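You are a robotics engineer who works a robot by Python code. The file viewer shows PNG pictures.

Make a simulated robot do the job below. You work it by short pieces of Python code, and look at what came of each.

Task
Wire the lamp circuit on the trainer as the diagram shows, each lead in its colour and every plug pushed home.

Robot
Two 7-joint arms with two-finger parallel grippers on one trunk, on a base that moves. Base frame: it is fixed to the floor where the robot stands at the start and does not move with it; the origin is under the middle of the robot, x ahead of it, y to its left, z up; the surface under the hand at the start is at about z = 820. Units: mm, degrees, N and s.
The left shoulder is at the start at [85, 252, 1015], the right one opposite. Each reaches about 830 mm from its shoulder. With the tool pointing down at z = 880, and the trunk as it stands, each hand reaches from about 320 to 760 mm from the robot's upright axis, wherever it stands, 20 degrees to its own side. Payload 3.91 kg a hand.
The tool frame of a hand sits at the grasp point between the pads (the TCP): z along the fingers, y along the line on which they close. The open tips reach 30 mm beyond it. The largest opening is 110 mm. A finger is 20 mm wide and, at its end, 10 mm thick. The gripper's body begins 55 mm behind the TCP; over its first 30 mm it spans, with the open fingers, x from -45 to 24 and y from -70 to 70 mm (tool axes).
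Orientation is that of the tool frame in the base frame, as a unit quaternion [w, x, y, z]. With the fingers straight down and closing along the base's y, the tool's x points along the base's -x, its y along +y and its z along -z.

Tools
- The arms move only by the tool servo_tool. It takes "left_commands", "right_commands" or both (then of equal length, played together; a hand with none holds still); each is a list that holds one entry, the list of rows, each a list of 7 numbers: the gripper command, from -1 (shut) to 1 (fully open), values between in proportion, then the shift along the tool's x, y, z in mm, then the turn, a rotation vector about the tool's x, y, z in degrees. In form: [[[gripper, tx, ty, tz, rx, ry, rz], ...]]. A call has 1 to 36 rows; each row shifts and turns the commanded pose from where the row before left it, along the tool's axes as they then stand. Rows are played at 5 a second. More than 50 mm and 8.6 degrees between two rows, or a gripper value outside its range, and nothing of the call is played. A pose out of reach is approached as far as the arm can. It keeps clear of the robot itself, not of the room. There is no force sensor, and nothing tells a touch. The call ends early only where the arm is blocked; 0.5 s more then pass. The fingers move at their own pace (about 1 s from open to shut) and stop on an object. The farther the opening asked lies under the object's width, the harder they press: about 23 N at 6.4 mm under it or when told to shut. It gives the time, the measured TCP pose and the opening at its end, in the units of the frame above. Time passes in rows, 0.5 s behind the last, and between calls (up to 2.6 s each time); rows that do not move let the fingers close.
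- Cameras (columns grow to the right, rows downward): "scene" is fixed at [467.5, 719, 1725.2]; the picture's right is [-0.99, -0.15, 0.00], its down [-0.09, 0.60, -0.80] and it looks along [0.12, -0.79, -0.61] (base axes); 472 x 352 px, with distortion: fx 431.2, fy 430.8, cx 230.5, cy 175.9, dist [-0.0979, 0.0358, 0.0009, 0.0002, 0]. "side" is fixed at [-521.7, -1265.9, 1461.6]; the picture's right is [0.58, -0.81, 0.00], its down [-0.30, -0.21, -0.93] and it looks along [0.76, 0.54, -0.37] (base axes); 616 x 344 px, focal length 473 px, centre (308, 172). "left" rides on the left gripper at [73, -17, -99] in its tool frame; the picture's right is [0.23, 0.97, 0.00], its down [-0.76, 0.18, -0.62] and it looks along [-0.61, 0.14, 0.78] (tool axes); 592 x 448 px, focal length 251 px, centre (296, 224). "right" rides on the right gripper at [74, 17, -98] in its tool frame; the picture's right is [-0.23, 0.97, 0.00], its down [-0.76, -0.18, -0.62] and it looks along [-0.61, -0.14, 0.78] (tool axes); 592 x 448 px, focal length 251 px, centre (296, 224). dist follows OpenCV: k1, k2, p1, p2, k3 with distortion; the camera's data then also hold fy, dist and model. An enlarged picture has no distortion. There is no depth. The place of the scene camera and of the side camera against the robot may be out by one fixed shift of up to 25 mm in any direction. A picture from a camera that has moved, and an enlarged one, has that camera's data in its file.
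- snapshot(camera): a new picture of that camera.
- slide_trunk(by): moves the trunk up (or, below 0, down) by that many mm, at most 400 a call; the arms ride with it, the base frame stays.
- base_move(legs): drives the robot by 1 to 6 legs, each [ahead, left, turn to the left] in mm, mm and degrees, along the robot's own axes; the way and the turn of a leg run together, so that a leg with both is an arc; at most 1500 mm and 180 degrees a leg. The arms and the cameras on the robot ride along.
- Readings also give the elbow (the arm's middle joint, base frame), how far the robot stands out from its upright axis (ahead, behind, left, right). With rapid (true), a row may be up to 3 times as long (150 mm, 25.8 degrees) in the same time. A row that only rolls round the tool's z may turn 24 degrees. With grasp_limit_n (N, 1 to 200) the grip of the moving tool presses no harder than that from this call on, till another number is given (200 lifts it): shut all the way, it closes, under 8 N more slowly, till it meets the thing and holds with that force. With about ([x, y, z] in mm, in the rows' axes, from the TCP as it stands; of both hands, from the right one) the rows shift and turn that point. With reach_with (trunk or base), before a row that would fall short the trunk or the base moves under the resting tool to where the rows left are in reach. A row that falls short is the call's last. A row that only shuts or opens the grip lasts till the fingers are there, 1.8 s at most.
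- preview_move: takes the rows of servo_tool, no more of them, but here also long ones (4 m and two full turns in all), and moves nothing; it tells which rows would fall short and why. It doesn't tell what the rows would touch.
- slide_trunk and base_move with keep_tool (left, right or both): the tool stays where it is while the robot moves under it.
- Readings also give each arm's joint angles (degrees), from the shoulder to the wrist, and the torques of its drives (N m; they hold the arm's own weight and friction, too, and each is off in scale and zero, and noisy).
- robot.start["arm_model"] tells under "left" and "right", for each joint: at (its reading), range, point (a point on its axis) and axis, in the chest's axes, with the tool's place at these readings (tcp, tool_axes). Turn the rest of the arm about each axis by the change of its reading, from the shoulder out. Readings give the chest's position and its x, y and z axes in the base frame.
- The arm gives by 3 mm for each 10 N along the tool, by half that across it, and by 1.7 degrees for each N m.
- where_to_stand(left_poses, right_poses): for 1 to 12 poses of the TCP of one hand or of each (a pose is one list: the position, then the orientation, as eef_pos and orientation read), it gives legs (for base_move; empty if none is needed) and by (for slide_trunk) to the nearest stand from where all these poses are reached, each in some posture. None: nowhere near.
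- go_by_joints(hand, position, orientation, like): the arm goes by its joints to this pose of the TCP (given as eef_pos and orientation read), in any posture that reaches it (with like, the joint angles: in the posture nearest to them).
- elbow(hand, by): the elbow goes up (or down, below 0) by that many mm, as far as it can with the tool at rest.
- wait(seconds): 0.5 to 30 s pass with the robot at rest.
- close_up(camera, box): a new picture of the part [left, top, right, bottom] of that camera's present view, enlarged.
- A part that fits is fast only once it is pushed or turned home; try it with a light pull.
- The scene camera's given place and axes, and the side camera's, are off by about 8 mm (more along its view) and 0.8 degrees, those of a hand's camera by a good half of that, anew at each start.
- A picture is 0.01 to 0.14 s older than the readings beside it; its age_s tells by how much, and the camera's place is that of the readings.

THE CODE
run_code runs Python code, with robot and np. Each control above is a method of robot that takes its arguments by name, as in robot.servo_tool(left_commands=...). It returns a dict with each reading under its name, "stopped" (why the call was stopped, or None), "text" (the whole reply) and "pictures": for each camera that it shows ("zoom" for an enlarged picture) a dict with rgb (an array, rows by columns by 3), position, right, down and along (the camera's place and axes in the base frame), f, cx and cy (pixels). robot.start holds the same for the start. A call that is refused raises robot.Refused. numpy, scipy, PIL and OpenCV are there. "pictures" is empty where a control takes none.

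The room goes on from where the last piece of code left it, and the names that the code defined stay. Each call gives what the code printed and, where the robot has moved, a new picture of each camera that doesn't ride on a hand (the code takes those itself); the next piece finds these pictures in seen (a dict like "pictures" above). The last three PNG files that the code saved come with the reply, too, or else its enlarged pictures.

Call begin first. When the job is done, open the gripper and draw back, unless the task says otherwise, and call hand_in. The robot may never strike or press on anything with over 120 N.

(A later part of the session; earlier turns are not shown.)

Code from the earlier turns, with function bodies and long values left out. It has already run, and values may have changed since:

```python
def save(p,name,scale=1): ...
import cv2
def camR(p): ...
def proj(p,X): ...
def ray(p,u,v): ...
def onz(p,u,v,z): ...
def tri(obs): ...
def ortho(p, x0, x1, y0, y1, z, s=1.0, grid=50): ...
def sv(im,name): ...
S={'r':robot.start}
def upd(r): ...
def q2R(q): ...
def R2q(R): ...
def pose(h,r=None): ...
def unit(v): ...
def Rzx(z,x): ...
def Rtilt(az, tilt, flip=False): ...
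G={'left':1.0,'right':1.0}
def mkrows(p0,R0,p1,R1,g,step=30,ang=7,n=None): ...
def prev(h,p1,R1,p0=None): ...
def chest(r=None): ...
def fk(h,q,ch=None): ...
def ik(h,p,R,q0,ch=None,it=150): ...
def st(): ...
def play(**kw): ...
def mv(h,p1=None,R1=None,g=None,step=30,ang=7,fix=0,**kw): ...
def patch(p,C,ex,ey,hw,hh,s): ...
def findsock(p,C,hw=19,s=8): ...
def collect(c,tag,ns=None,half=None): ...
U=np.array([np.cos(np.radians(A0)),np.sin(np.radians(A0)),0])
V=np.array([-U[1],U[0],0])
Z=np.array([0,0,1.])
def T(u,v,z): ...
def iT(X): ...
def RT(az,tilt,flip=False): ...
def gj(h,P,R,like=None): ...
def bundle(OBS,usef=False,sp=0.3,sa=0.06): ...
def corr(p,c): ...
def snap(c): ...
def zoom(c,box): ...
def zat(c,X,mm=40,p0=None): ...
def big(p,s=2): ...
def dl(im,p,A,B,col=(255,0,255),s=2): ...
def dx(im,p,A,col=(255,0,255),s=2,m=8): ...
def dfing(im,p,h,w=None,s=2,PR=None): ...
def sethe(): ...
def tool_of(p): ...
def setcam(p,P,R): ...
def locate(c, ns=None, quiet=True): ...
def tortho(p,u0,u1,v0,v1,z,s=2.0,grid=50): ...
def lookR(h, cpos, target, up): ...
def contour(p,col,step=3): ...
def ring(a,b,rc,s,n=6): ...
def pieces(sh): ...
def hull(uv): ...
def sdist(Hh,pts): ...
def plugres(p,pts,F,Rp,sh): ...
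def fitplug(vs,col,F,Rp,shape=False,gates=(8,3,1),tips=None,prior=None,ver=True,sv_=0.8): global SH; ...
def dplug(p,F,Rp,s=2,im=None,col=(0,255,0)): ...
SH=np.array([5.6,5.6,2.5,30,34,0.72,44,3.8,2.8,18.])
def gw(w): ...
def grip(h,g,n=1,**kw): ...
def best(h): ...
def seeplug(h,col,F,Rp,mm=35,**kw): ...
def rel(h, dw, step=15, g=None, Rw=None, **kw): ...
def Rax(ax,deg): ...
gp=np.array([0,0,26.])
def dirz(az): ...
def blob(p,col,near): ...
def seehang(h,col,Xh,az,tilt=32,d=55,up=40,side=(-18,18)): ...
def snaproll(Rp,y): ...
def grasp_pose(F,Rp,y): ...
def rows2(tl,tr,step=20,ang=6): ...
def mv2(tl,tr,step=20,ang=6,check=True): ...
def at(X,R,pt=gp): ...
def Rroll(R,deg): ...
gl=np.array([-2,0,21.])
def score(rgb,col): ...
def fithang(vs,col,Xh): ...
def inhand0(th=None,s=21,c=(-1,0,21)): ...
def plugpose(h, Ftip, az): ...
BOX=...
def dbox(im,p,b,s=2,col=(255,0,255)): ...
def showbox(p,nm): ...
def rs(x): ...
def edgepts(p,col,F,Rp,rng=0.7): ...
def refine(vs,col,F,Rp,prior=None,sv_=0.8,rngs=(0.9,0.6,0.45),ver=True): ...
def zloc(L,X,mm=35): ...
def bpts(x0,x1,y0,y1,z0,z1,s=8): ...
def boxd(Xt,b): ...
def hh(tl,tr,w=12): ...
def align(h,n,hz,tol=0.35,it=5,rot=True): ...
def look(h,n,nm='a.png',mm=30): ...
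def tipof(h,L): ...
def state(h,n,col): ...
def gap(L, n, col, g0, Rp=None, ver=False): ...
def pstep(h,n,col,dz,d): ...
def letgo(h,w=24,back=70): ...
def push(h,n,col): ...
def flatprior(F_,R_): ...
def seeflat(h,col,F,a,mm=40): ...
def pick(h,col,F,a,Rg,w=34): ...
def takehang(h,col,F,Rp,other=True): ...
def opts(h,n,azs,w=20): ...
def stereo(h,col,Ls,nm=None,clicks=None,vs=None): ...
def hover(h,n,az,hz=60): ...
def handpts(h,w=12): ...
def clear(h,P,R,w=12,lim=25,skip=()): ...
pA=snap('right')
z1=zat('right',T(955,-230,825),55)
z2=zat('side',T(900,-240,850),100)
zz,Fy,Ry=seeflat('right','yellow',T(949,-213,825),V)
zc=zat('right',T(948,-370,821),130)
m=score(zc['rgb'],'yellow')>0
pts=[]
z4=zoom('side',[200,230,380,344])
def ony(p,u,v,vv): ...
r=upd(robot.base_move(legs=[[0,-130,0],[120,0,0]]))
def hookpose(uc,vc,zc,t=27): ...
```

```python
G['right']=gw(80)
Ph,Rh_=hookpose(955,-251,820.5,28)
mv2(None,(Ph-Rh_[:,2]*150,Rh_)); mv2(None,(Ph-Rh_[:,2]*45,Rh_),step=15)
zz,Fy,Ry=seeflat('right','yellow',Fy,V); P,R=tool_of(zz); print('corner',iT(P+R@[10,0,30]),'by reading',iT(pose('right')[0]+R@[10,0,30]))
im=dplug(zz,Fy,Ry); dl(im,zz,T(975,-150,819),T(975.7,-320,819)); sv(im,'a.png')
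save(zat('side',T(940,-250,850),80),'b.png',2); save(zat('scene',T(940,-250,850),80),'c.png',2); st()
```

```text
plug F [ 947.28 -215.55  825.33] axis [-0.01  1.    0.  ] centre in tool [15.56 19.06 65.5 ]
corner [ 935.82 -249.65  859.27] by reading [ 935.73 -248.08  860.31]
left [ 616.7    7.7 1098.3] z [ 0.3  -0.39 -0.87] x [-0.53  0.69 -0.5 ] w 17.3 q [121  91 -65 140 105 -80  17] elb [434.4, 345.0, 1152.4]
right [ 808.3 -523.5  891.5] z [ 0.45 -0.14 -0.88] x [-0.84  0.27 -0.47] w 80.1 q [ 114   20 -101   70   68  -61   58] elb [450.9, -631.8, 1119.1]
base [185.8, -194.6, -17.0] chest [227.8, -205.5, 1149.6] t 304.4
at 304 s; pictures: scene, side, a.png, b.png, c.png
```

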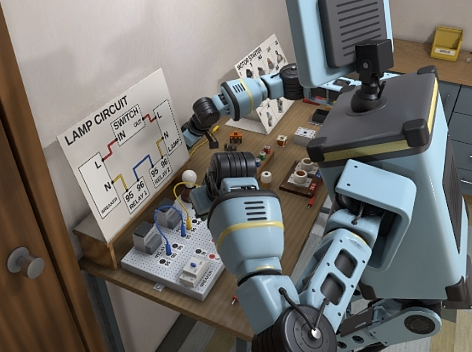

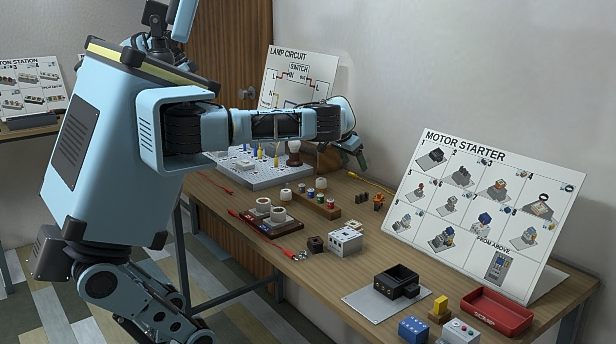

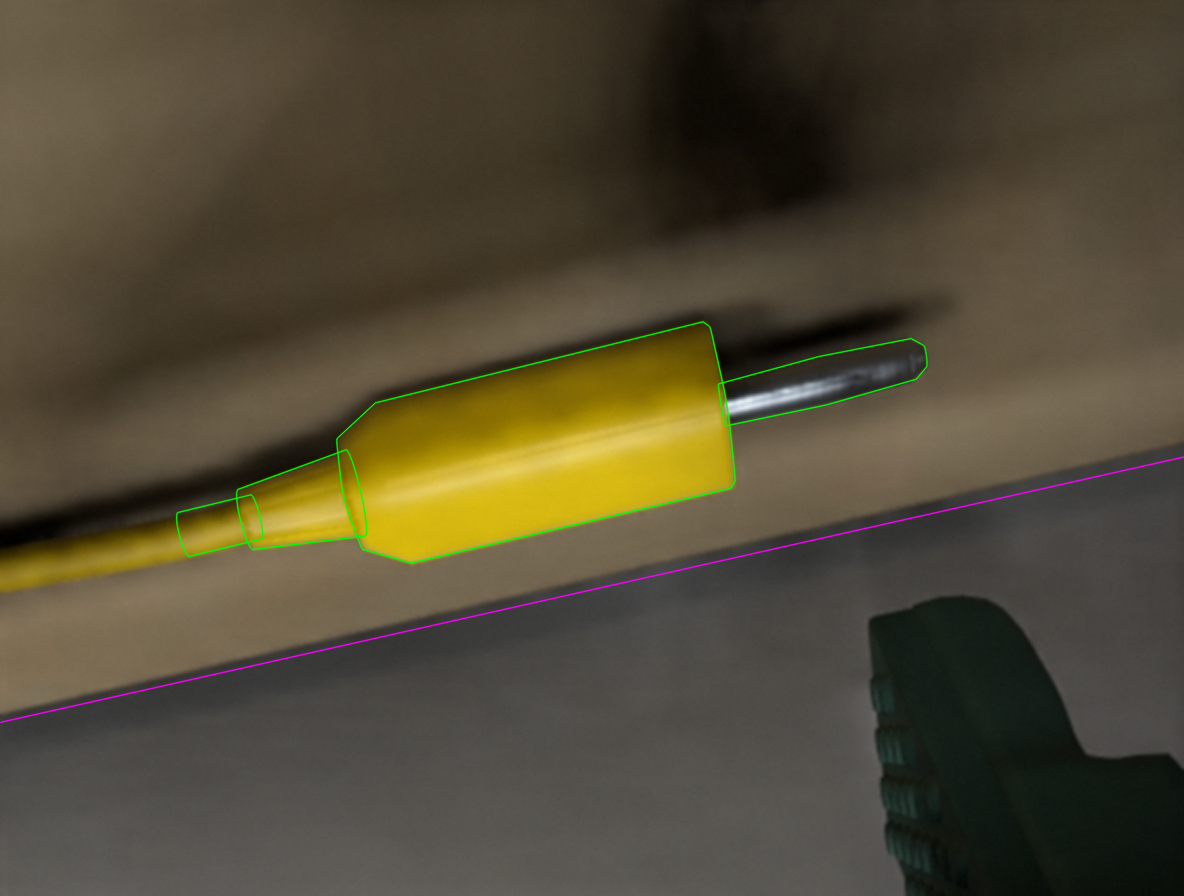

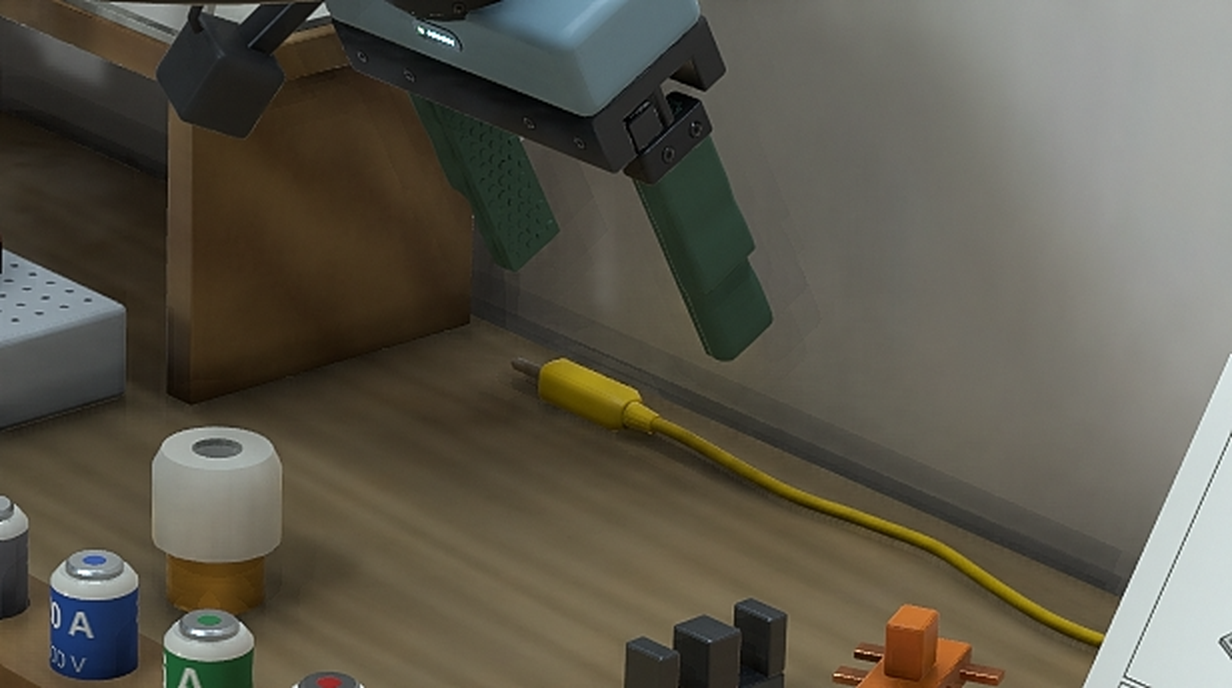

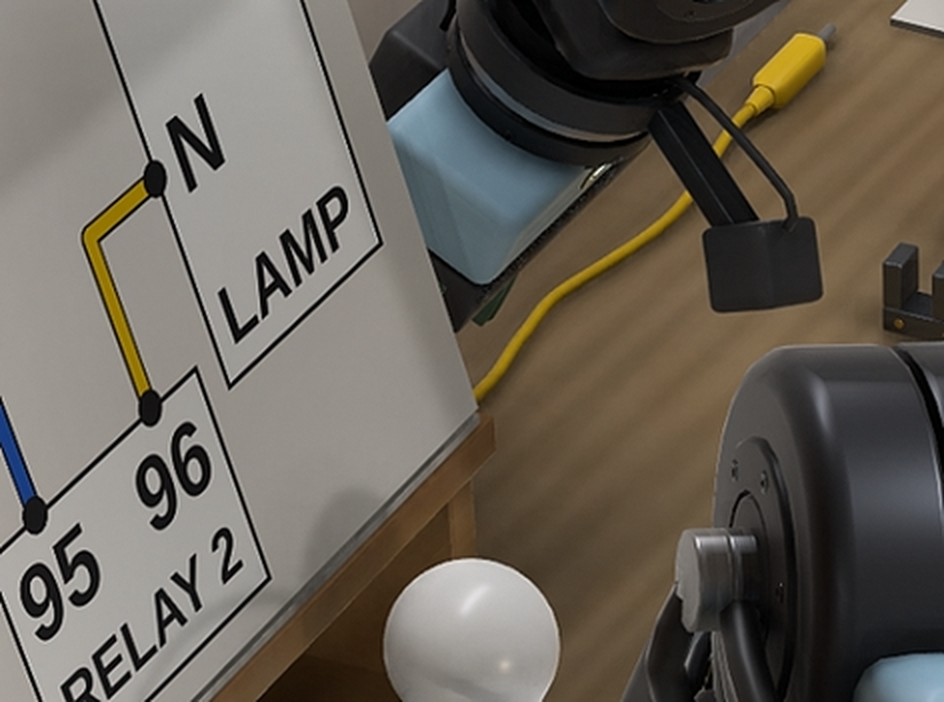

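```python
def hookto(back):
    global Fy
    zz,Fy,Ry=seeflat('right','yellow',Fy,V,35); P,R=tool_of(zz); c=P+R@[10,0,30]
    tg=Fy+U*6.0-V*36-Z*4.3-R[:,2]*back; print('corner rel plug',iT(c-Fy),'move',iT(tg-c)); return tg-c
rel('right',hookto(12),step=10)
rel('right',hookto(0),step=4)
d=hookto(0)
save(zat('right',T(945,-255,825),60),'a.png',2); save(zat('side',T(940,-250,850),80),'b.png',2); print(S['r']['right_joint torques'])
```

```text
plug F [ 947.23 -215.56  825.38] axis [-0.01  1.    0.  ] centre in tool [15.59 19.05 65.43]
corner rel plug [-11.4  -34.1   33.89] move [ 11.78  -1.92 -27.59]
plug F [ 947.49 -214.9   825.14] axis [-0.01  1.    0.  ] centre in tool [13.14 22.06 36.04]
corner rel plug [  0.22 -37.07   6.75] move [  5.78   1.07 -11.05]
plug F [ 946.81 -215.64  824.35] axis [-0.02  1.    0.01] centre in tool [12.83 20.6  23.39]
corner rel plug [  5.96 -35.58  -4.63] move [ 0.04 -0.42  0.33]
[22.31, 0.19, 7.31, -0.12, -0.28, 0.31, -0.06]
at 307 s; pictures: scene, side, a.png, b.png
```

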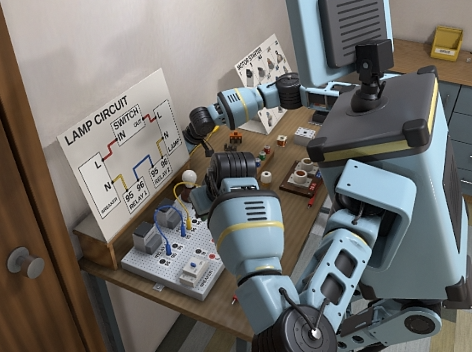

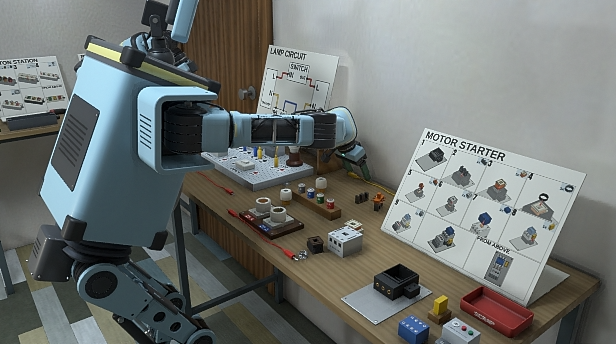

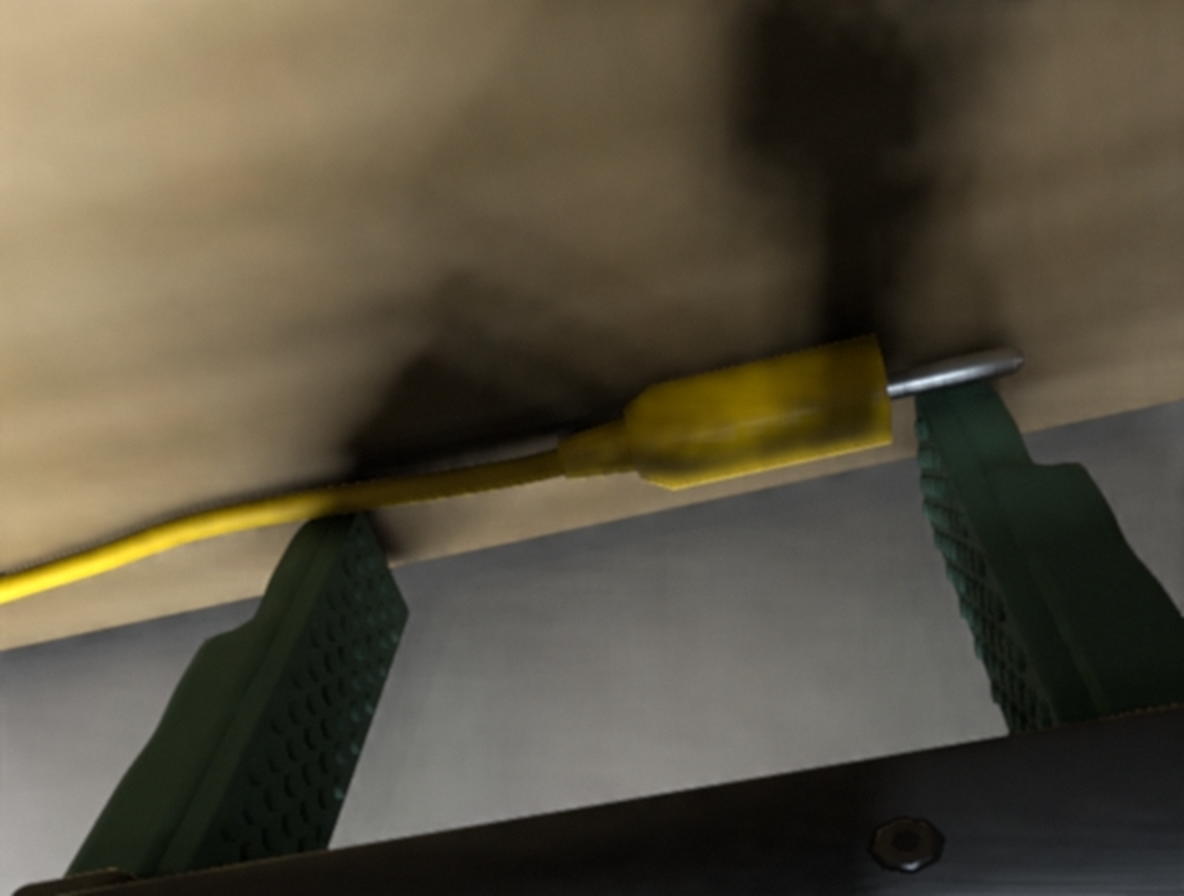

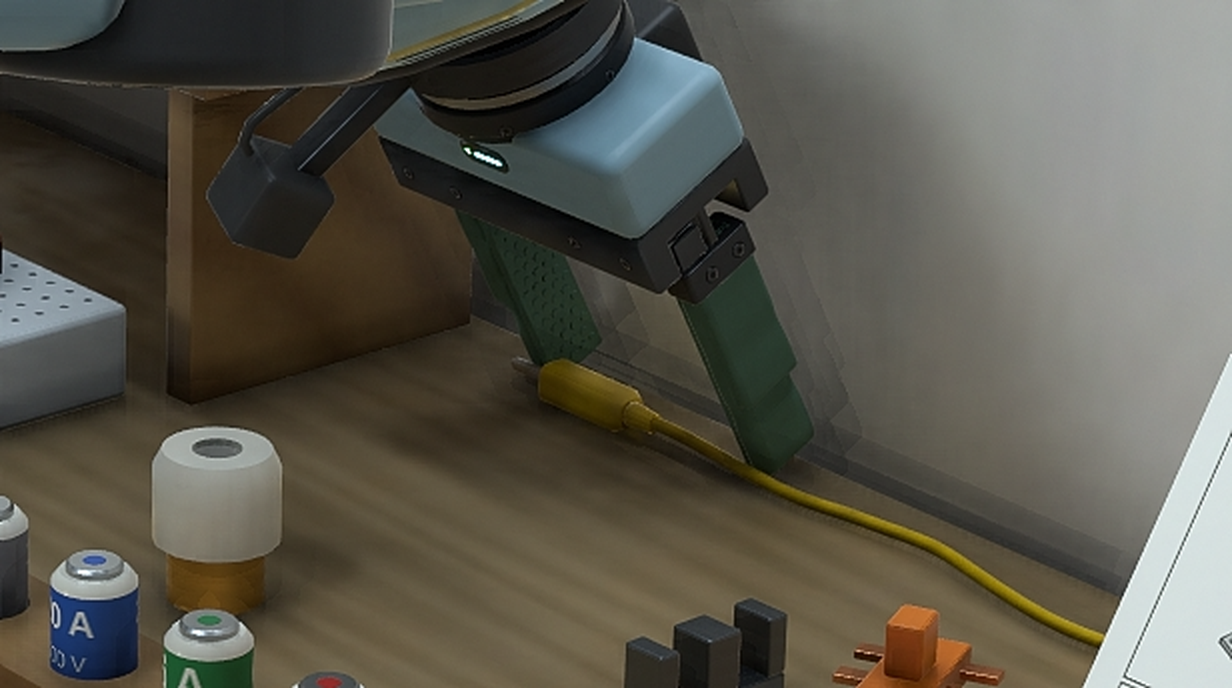

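```python
rel('right',-U*40-V*3,step=5)
P,R=best('right'); c=P+R@[10,0,30]; print(iT(c),S['r']['right_joint torques'])
save(zat('right',c,60),'a.png',2); save(zat('side',T(920,-250,850),80),'b.png',2)
```

```text
[ 911.66 -253.73  821.62] [21.33, 0.48, 7.87, 0.0, -0.26, 0.13, 0.0]
at 309 s; pictures: scene, side, a.png, b.png
```

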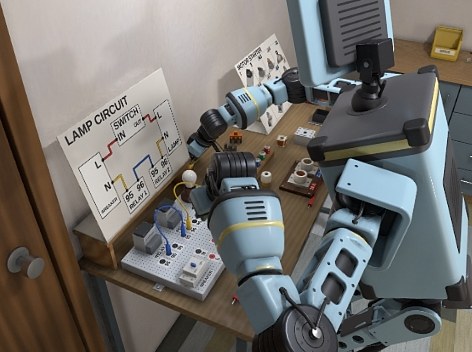

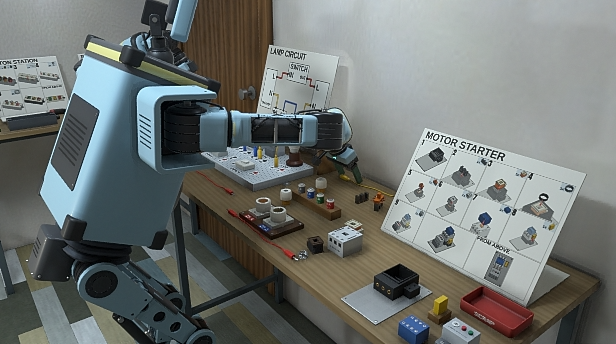

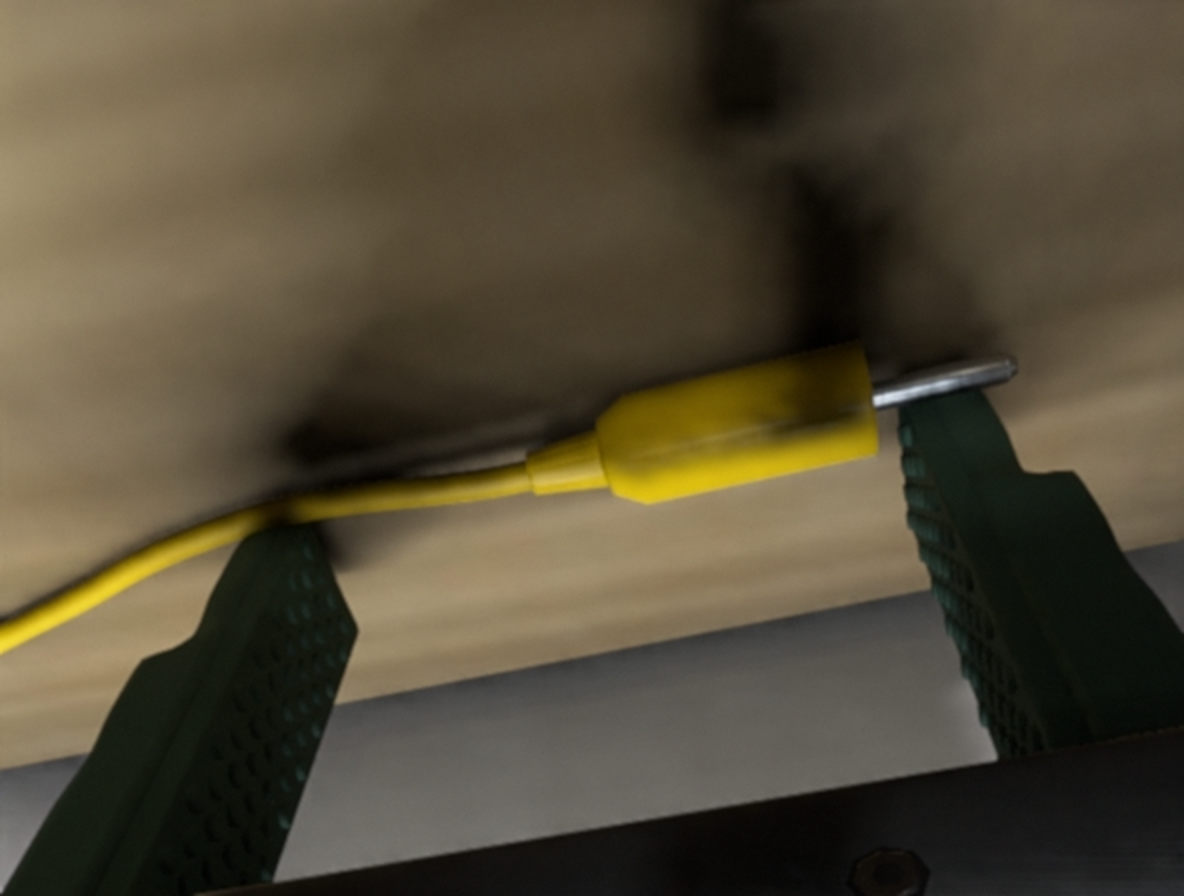

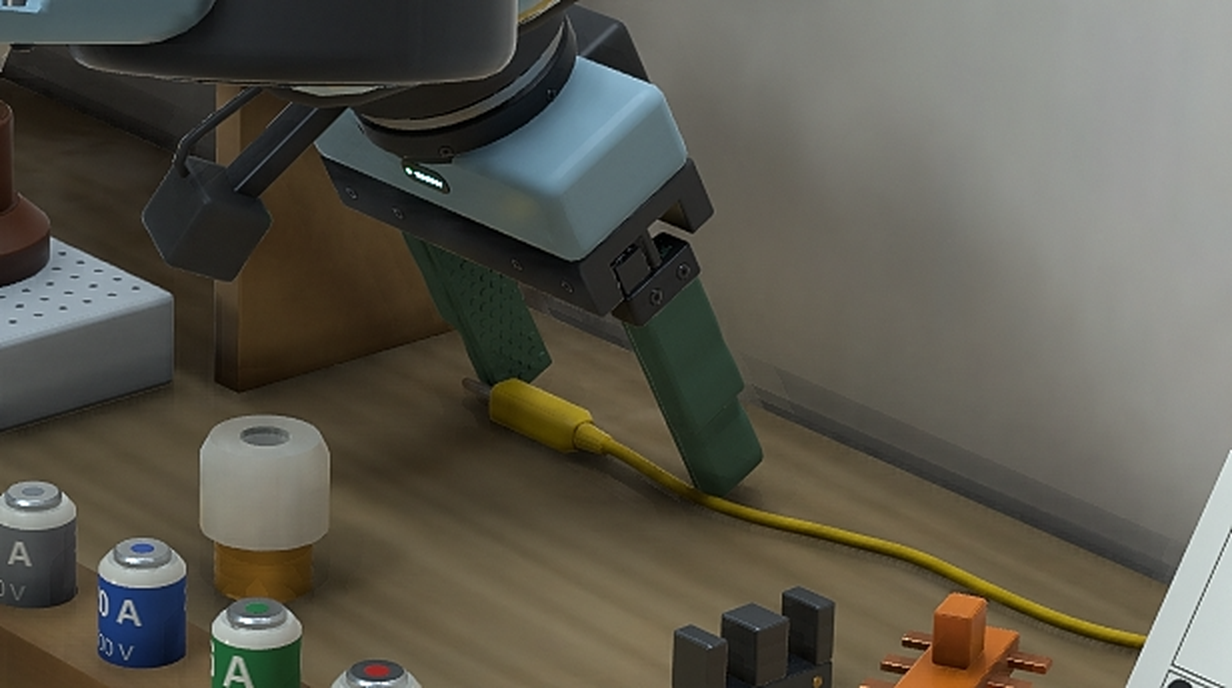

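```python
rel('right',-U*42-V*8,step=5)
P,R=best('right'); c=P+R@[10,0,30]
rel('right',U*3,step=3); rel('right',-R[:,2]*40,step=12); rel('right',Z*70-V*30,step=20)
zz,Fy,Ry=seeflat('right','yellow',T(865,-226,825),V)
Rg=RT(90,0); t=at(Fy-V*15,Rg); q=ik('right',*t,S['r']['right_joint angles']); print(clear('right',*t,34,lim=35),q[0].round(0),q[1])
for az in(0,30,60,90): print(az,clear('right',*at(T(850,-300,960),RT(az,28*(1-az/90))),80,lim=35))
sv(tortho(snap('right'),750,1020,-620,-120,825,2.6),'a.png')
```

```text
plug F [ 866.13 -226.75  825.05] axis [-0.04  1.    0.  ] centre in tool [ 49.33  49.63 127.12]
[('fing', 'table', 2.0), ('body', 'shelf', 31.7), ('body', 'diag', 34.7), ('wrist', 'diag', 23.7)] [100.  14. -76.  58.  72. -89. -48.] 1.6077746776921858e-13
0 []
30 []
60 []
90 []
at 315 s; pictures: scene, side, a.png
```

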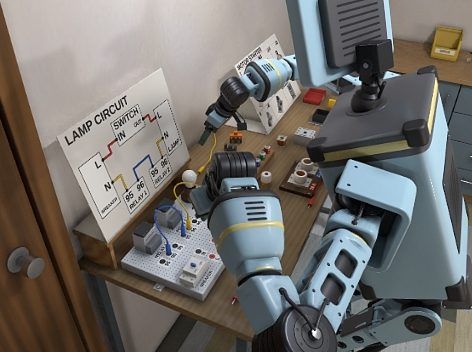

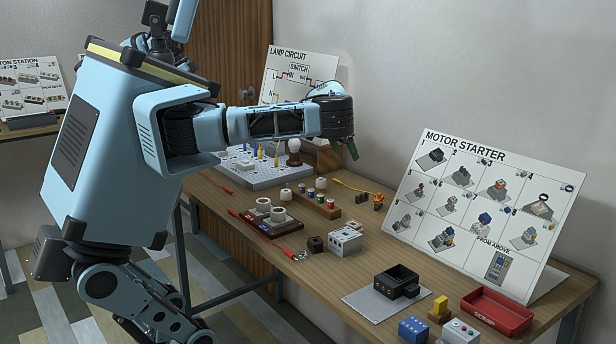

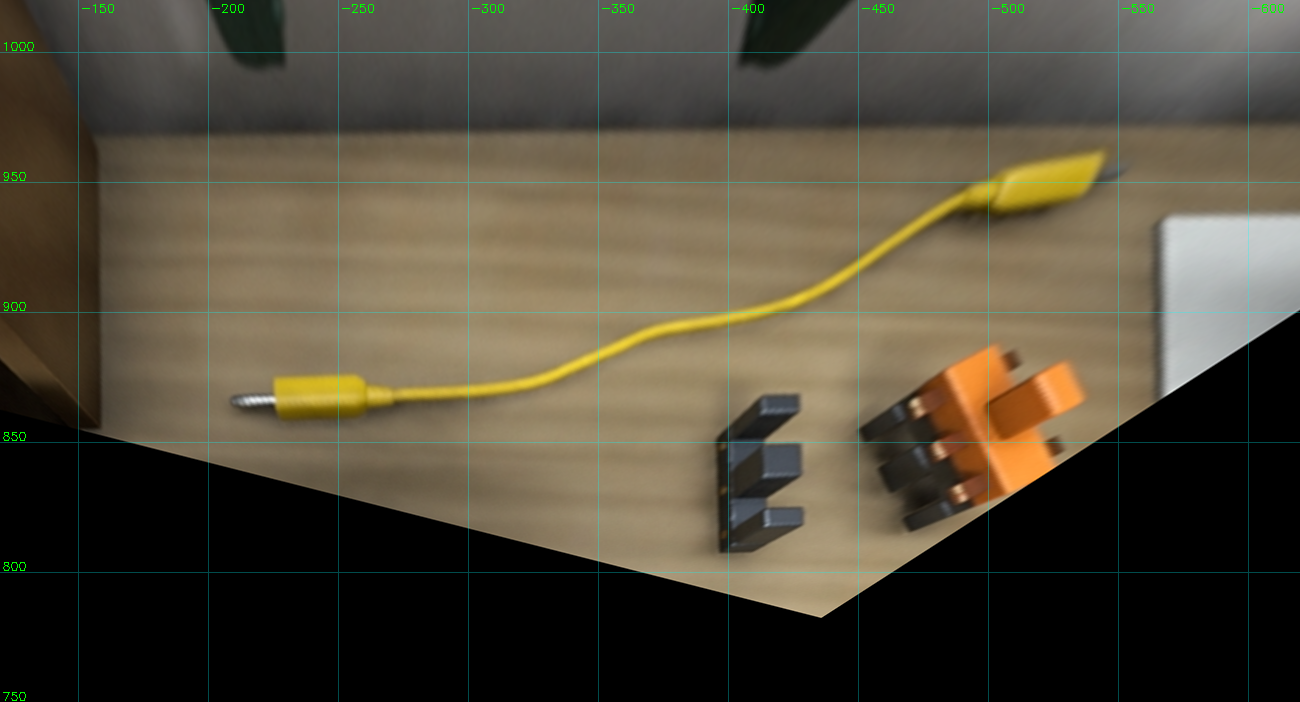

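```python
mv2(None,at(T(850,-300,950),RT(45,12))); mv2(None,at(T(860,-270,930),RT(92,0)))
d=pick('right','yellow',Fy,unit(Ry[:,2]*[1,1,0]),RT(92,0)); print(iT(d)); st(); save(zat('side',T(880,-250,900),120),'b.png',2)
```

```text
plug F [ 865.61 -224.7   824.38] axis [-0.03  1.    0.  ] centre in tool [-0.88 -0.26 98.63]
plug F [ 865.16 -224.26  824.89] axis [-0.03  1.    0.  ] centre in tool [ 0.51  1.29 39.69]
[ -1.29  -0.48 -13.69]
left [ 616.7    7.8 1098.2] z [ 0.3  -0.39 -0.87] x [-0.53  0.69 -0.5 ] w 17.3 q [121  91 -65 140 105 -80  16] elb [433.9, 341.1, 1155.5]
right [ 748.9 -496.1  863.7] z [ 0.    0.01 -1.  ] x [-0.28 -0.96 -0.01] w 34.0 q [112  15 -99  58  92 -79 -48] elb [469.6, -601.8, 1110.1]
base [185.8, -194.6, -17.0] chest [226.9, -205.2, 1149.9] t 321.7
at 322 s; pictures: scene, side, a.png, b.png
```

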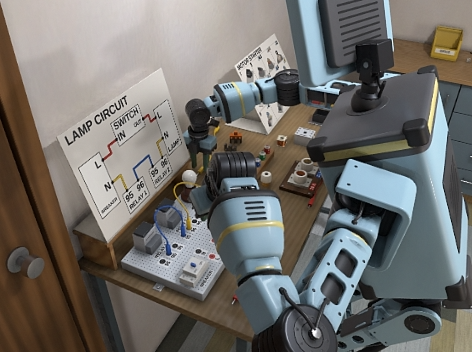

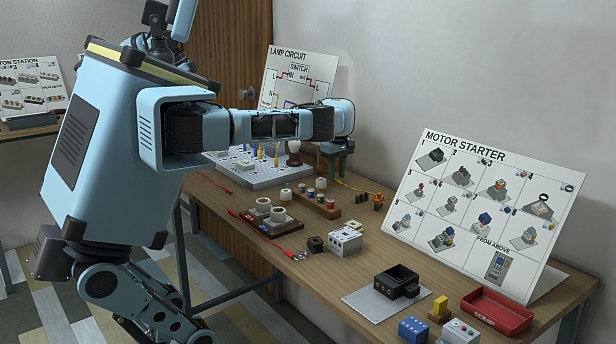

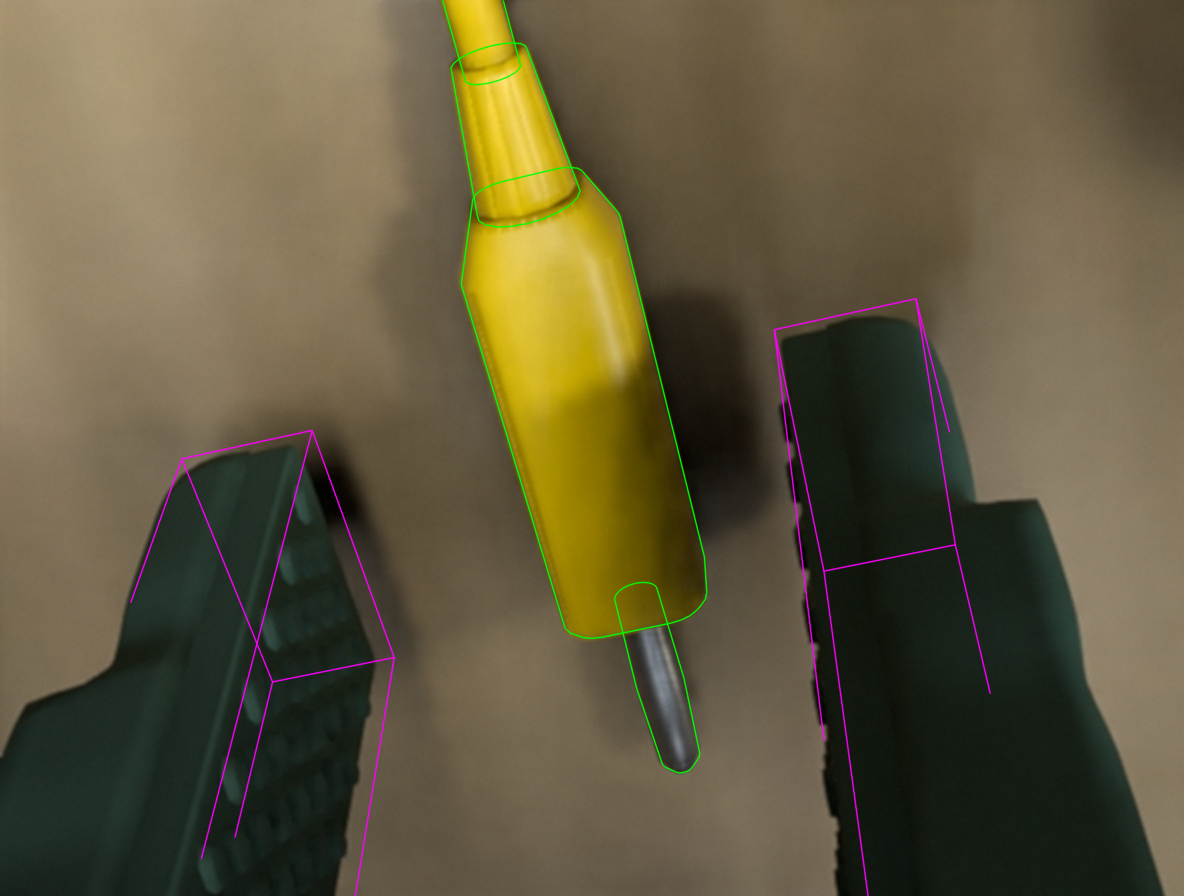

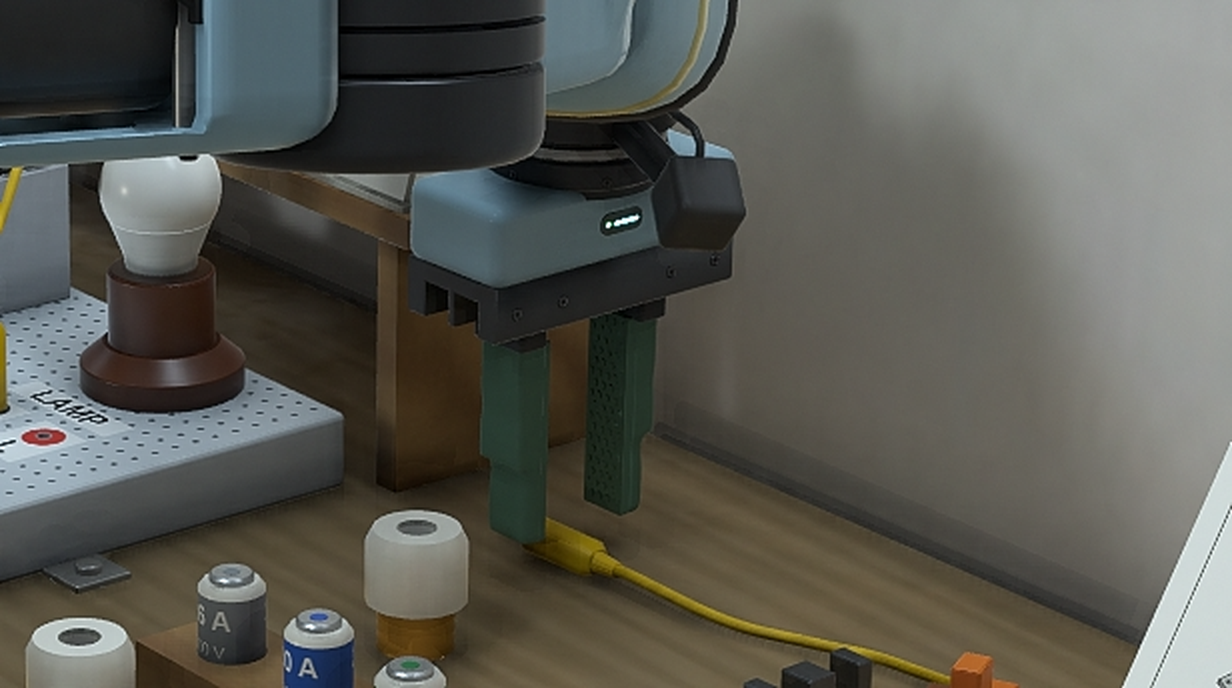

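```python
rel('right',d+Z*0.3,step=7); grip('right',-1); print(S['r']['right_gripper_width'])
rel('right',Z*40-V*10,step=14)
Rg=RT(90,0)
for X,Rr in[(T(895,-275,1010),Rax(V,-30)@Rg),(T(895,-275,1200),Rax(V,-55)@Rg)]:
    t=at(X,Rr); print(clear('right',*t,12,lim=45)); mv2(None,t,step=14,ang=5)
upd(robot.wait(seconds=1)); save(zat('side',T(860,-330,980),230),'b.png',2); st()
```

```text
10.9
[]
[]
left [ 616.7    7.8 1098.1] z [ 0.3  -0.39 -0.87] x [-0.53  0.69 -0.5 ] w 17.3 q [122  91 -65 140 105 -80  17] elb [437.1, 342.5, 1154.6]
right [ 745.2 -532.7 1214.8] z [ 0.78 -0.26 -0.57] x [-0.31 -0.95  0.  ] w 10.9 q [144  35 -95  98  64 -75 -22] elb [369.0, -686.1, 1269.1]
base [185.8, -194.6, -17.0] chest [226.8, -206.1, 1147.9] t 332.3
at 332 s; pictures: scene, side, b.png
```

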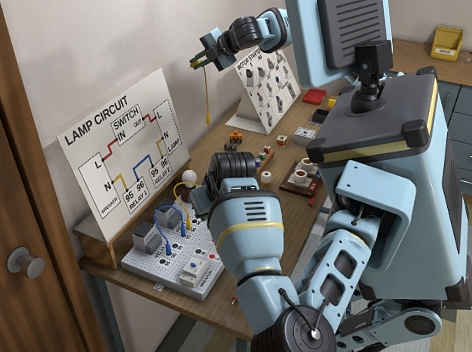

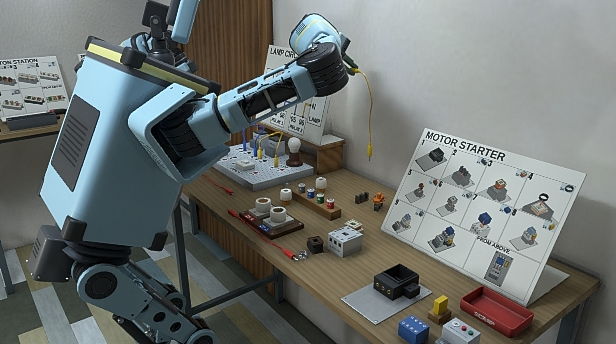

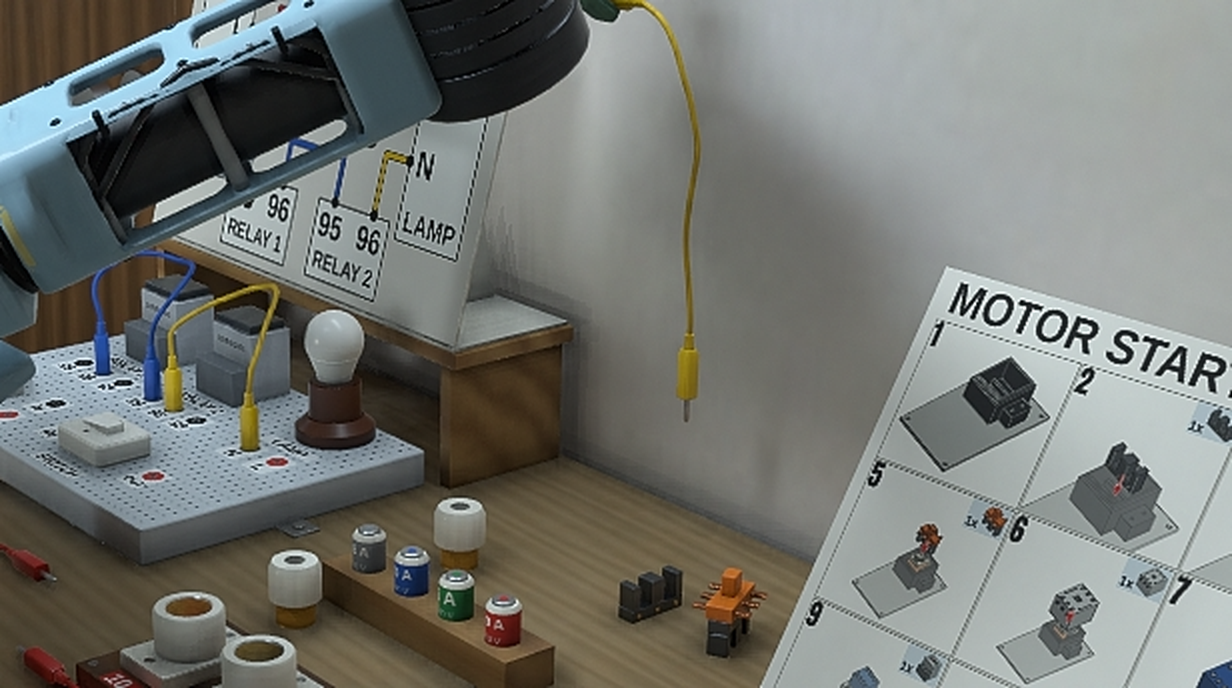

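```python
mv2(None,at(T(760,-310,1270),Rax(V,-65)@RT(90,0)),step=14)
r=upd(robot.base_move(legs=[[-120,0,0],[0,160,0]])); print(r['stopped']); st()
mv2(at(T(545,270,1040),RT(-45,32),gl),at(T(630,-110,1275),RT(20,75)),step=15)
mv2(None,at(T(610,30,1280),RT(50,80)),step=12,ang=4)
P,R=best('right'); Xh=P+R@gp-Z*291+T(-4,-6,0)
G['left']=gw(60); Rl=RT(-50,33)
mv2((Xh-Rl@[0,0,20]-dirz(-50)*75+Z*40,Rl),None)
upd(robot.wait(seconds=3)); st()
F,Rp=seehang('left','yellow',Xh,-50,33,d=60)
```

```text
None
left [ 548.2  195.1 1098. ] z [ 0.3  -0.39 -0.87] x [-0.52  0.69 -0.5 ] w 17.3 q [121  91 -66 140 105 -80  16] elb [363.6, 531.6, 1155.3]
right [ 536.2 -334.2 1281.9] z [ 0.86 -0.28 -0.42] x [-0.31 -0.95 -0.  ] w 10.9 q [152  48 -86 125  64 -87 -13] elb [224.5, -539.8, 1284.7]
base [114.2, -4.5, -17.1] chest [158.6, -17.4, 1149.3] t 338.6
left [ 551.7  -85.5 1045.8] z [ 0.21 -0.5  -0.84] x [-0.31  0.78 -0.54] w 59.7 q [117  38 -77 127  77 -74  40] elb [570.8, 308.8, 1147.1]
right [ 568.  -173.6 1285.5] z [ 0.84  0.52 -0.18] x [-0.15 -0.09 -0.98] w 10.9 q [131  42 -70 123  60 -47  54] elb [285.7, -532.0, 1211.1]
base [114.2, -4.4, -17.1] chest [159.2, -18.8, 1146.0] t 353.8
fit n [156, 161] med [0.211, 0.16] off [[0.6, 0.8, 0.3], [-0.6, -0.8, -0.3]]
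fit n [169, 171] med [0.119, 0.097] off [[-1.1, -0.5, 0.0], [1.1, 0.5, -0.0]]
hang F [608.56  20.8  971.69] axis [-0.02  0.02 -1.  ] roll -10.340202285824965 expected centre [607.32  24.39 989.64]
at 355 s; pictures: scene, side, a.png
```

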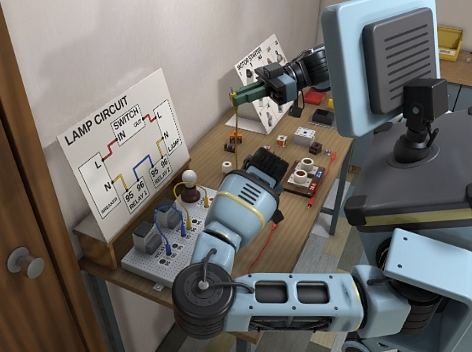

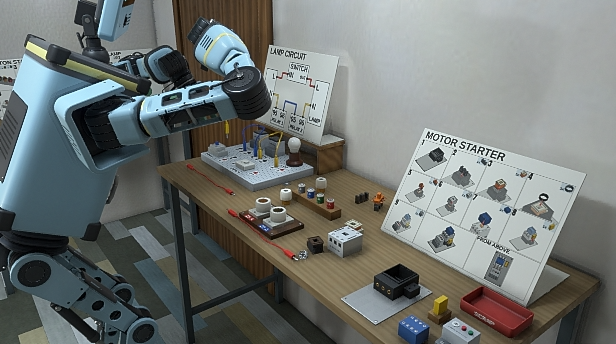

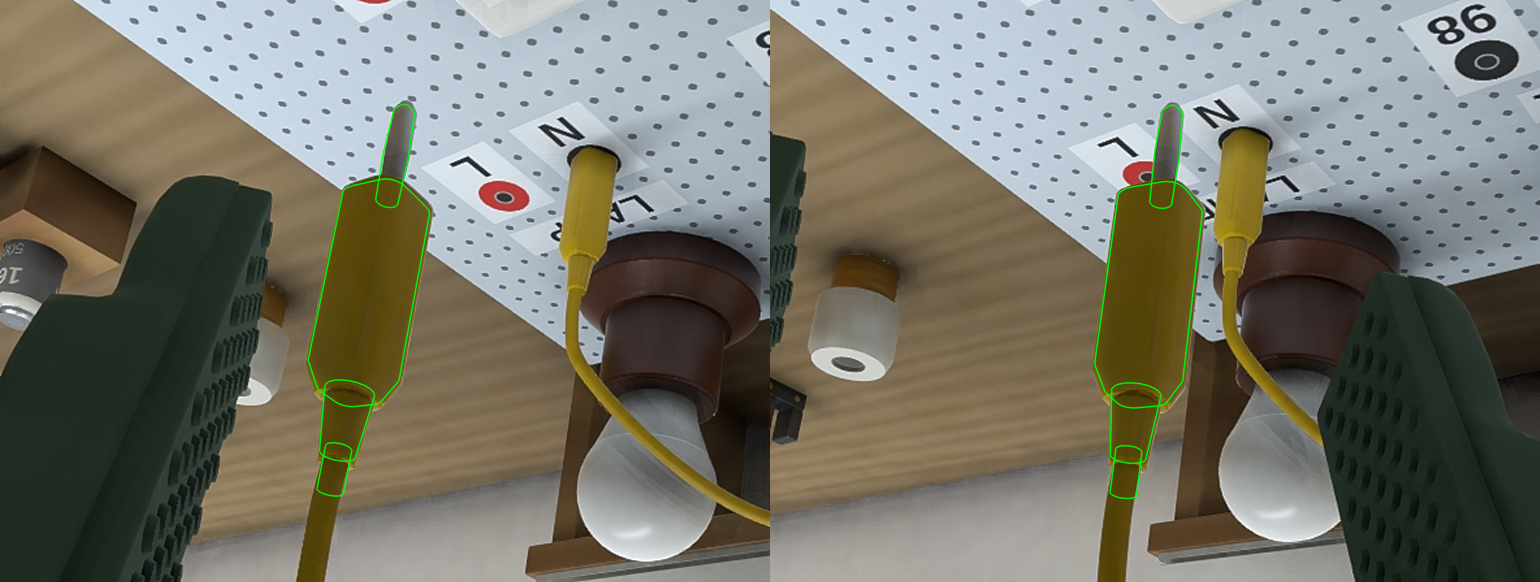

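```python
mv2(None,at(T(610,30,1280),RT(20,80)),step=12,ang=2.5)
upd(robot.wait(seconds=3))
def hang2(h,col,Xh,others=('side',)):
    vs=[zat(h,Xh,45)]+[zat(c,Xh,50) for c in others]
    for v in vs[1:]:
        if v['cam']=='side': v['nloc']=0
    F,Rp=fithang(vs[:2],col,Xh)
    for v in vs: v['off']=v.get('off',np.zeros(3))
    F0=F+vs[0]['off']; F,Rp=refine(vs,col,F,Rp,rngs=(1.5,1,0.6,0.45)); F=F+vs[0]['off']
    for v in vs[::-1]: v['off']=v['off']-vs[0]['off']
    print('refined',iT(F),iT(Rp[:,2]),'roll',round(np.degrees(np.arctan2(Rp[:,0]@V,Rp[:,0]@U)),1))
    sv(np.hstack([cv2.copyMakeBorder(im,0,582-im.shape[0],0,0,0) for im in [dplug(v,F,Rp,1.3) for v in vs]]),'a.png'); return F,Rp
F,Rp=hang2('left','yellow',F-Rp[:,2]*16)
```

```text
hang F [607.1   27.28 972.46] axis [ 0.02 -0.01 -1.  ] roll -16.4 exp [608.89  20.51 987.68] tri [0.4 0.4] c 0.98
Traceback (most recent call last):
  File "code76", line 14, in <module>
    F,Rp=hang2('left','yellow',F-Rp[:,2]*16)
         ~~~~~^^^^^^^^^^^^^^^^^^^^^^^^^^^^^^
  File "code76", line 8, in hang2
    F,Rp=fithang(vs[:2],col,Xh)
         ~~~~~~~^^^^^^^^^^^^^^^
  File "code36", line 15, in fithang
    sv(np.hstack([dplug(v,F,Rp,1.3) for v in vs]),'a.png')
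       ~~~~~~~~~^^^^^^^^^^^^^^^^^^^^^^^^^^^^^^^^^
ValueError: all the input array dimensions except for the concatenation axis must match exactly, but along dimension 0, the array at index 0 has size 582 and the array at index 1 has size 447
at 361 s; pictures: scene, side, 1454_zoom.png, 1456_zoom.png
```

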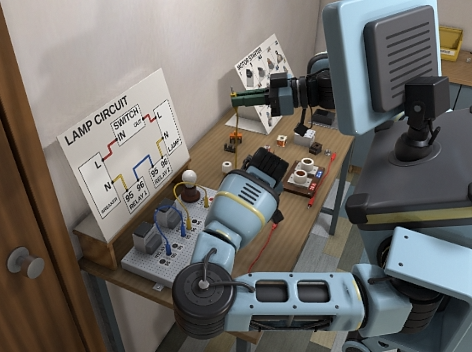

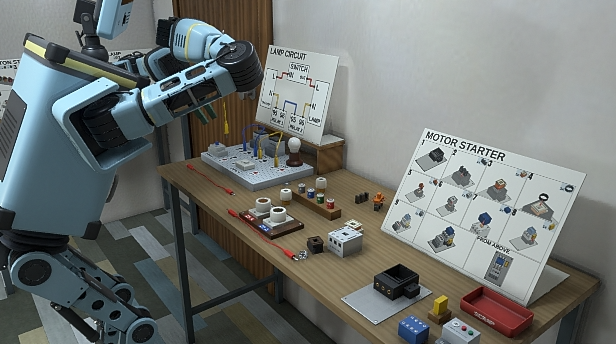

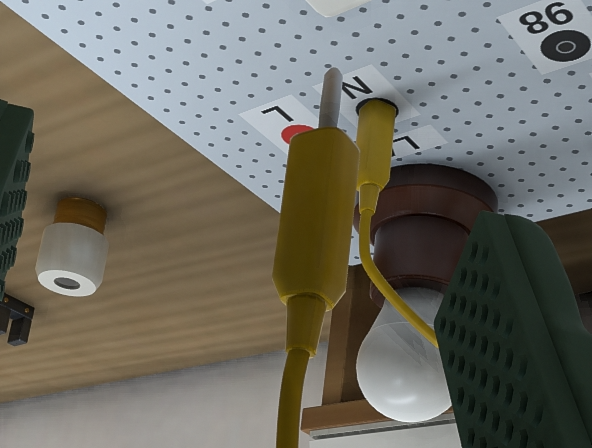

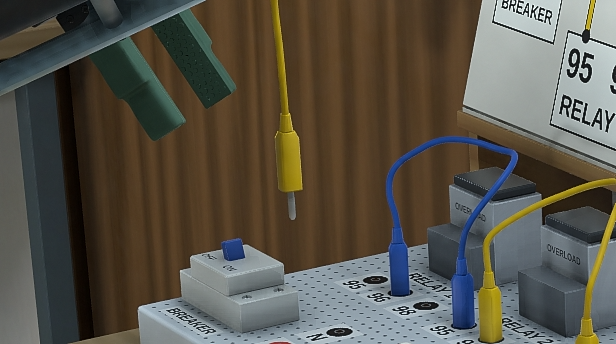

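```python
def hcat(ims):
    H=max(i.shape[0] for i in ims); return np.hstack([cv2.copyMakeBorder(i,0,H-i.shape[0],0,0,0) for i in ims])
def fithang(vs,col,Xh):
    b=[blob(v,col,Xh) for v in vs]; X,e=tri([(v,*c) for v,c in zip(vs,b)]); fits=[]
    for rz in(0,30,60):
        f=fitplug(vs,col,X-Z*16,Rzx(-Z,dirz(rz)),gates=(6,2,1),ver=False)
        fits.append(f+(sum(np.mean(np.minimum(np.abs(plugres(v,contour(v,col),f[0]+v['off'],f[1],SH)),0.6)) for v in vs),[v['off'] for v in vs]))
    F,Rp,c,of=min(fits,key=lambda f:f[2])
    for v,o in zip(vs,of): v['off']=o
    F,Rp=refine(vs,col,F,Rp,rngs=(1.2,0.8,0.5))
    print('hang F',iT(F),'axis',iT(Rp[:,2]),'roll',round(np.degrees(np.arctan2(Rp[:,0]@V,Rp[:,0]@U)),1),'exp',iT(Xh),'tri',np.round(e,1),'c',round(c,2))
    sv(hcat([dplug(v,F,Rp,1.3) for v in vs]),'a.png')
    return F,Rp
Xh=T(607,27,988); Rl=RT(-20,35)
mv2((Xh-Rl@[0,0,20]-dirz(-20)*65+Z*35,Rl),None); upd(robot.wait(seconds=1))
vs=[zat('left',Xh,45),zat('side',Xh,50)]
F,Rp=fithang(vs,'yellow',Xh); st()
```

```text
refine n [[(0, 117), (1, 26), (3, 52)], [(0, 69), (1, 14), (3, 28)]] med 0.064 off [[0.07, 0.01, -0.08], [-0.89, -0.66, 1.63]]
hang F [603.83  30.84 974.89] axis [ 0. -0. -1.] roll 84.9 exp [607.  27. 988.] tri [0.6 0.6] c 1.03
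left [ 524.9 -115.9 1037.9] z [ 0.46 -0.35 -0.82] x [-0.65  0.5  -0.58] w 59.7 q [119  23 -82 129  62 -92  84] elb [582.2, 222.7, 1163.9]
right [ 564.  -160.6 1284.9] z [ 0.98  0.03 -0.17] x [-0.17 -0.01 -0.98] w 10.9 q [138  27 -74 127  41 -87  82] elb [337.3, -468.0, 1263.0]
base [114.2, -4.4, -17.1] chest [158.6, -18.2, 1150.8] t 363.8
at 364 s; pictures: scene, side, a.png
```

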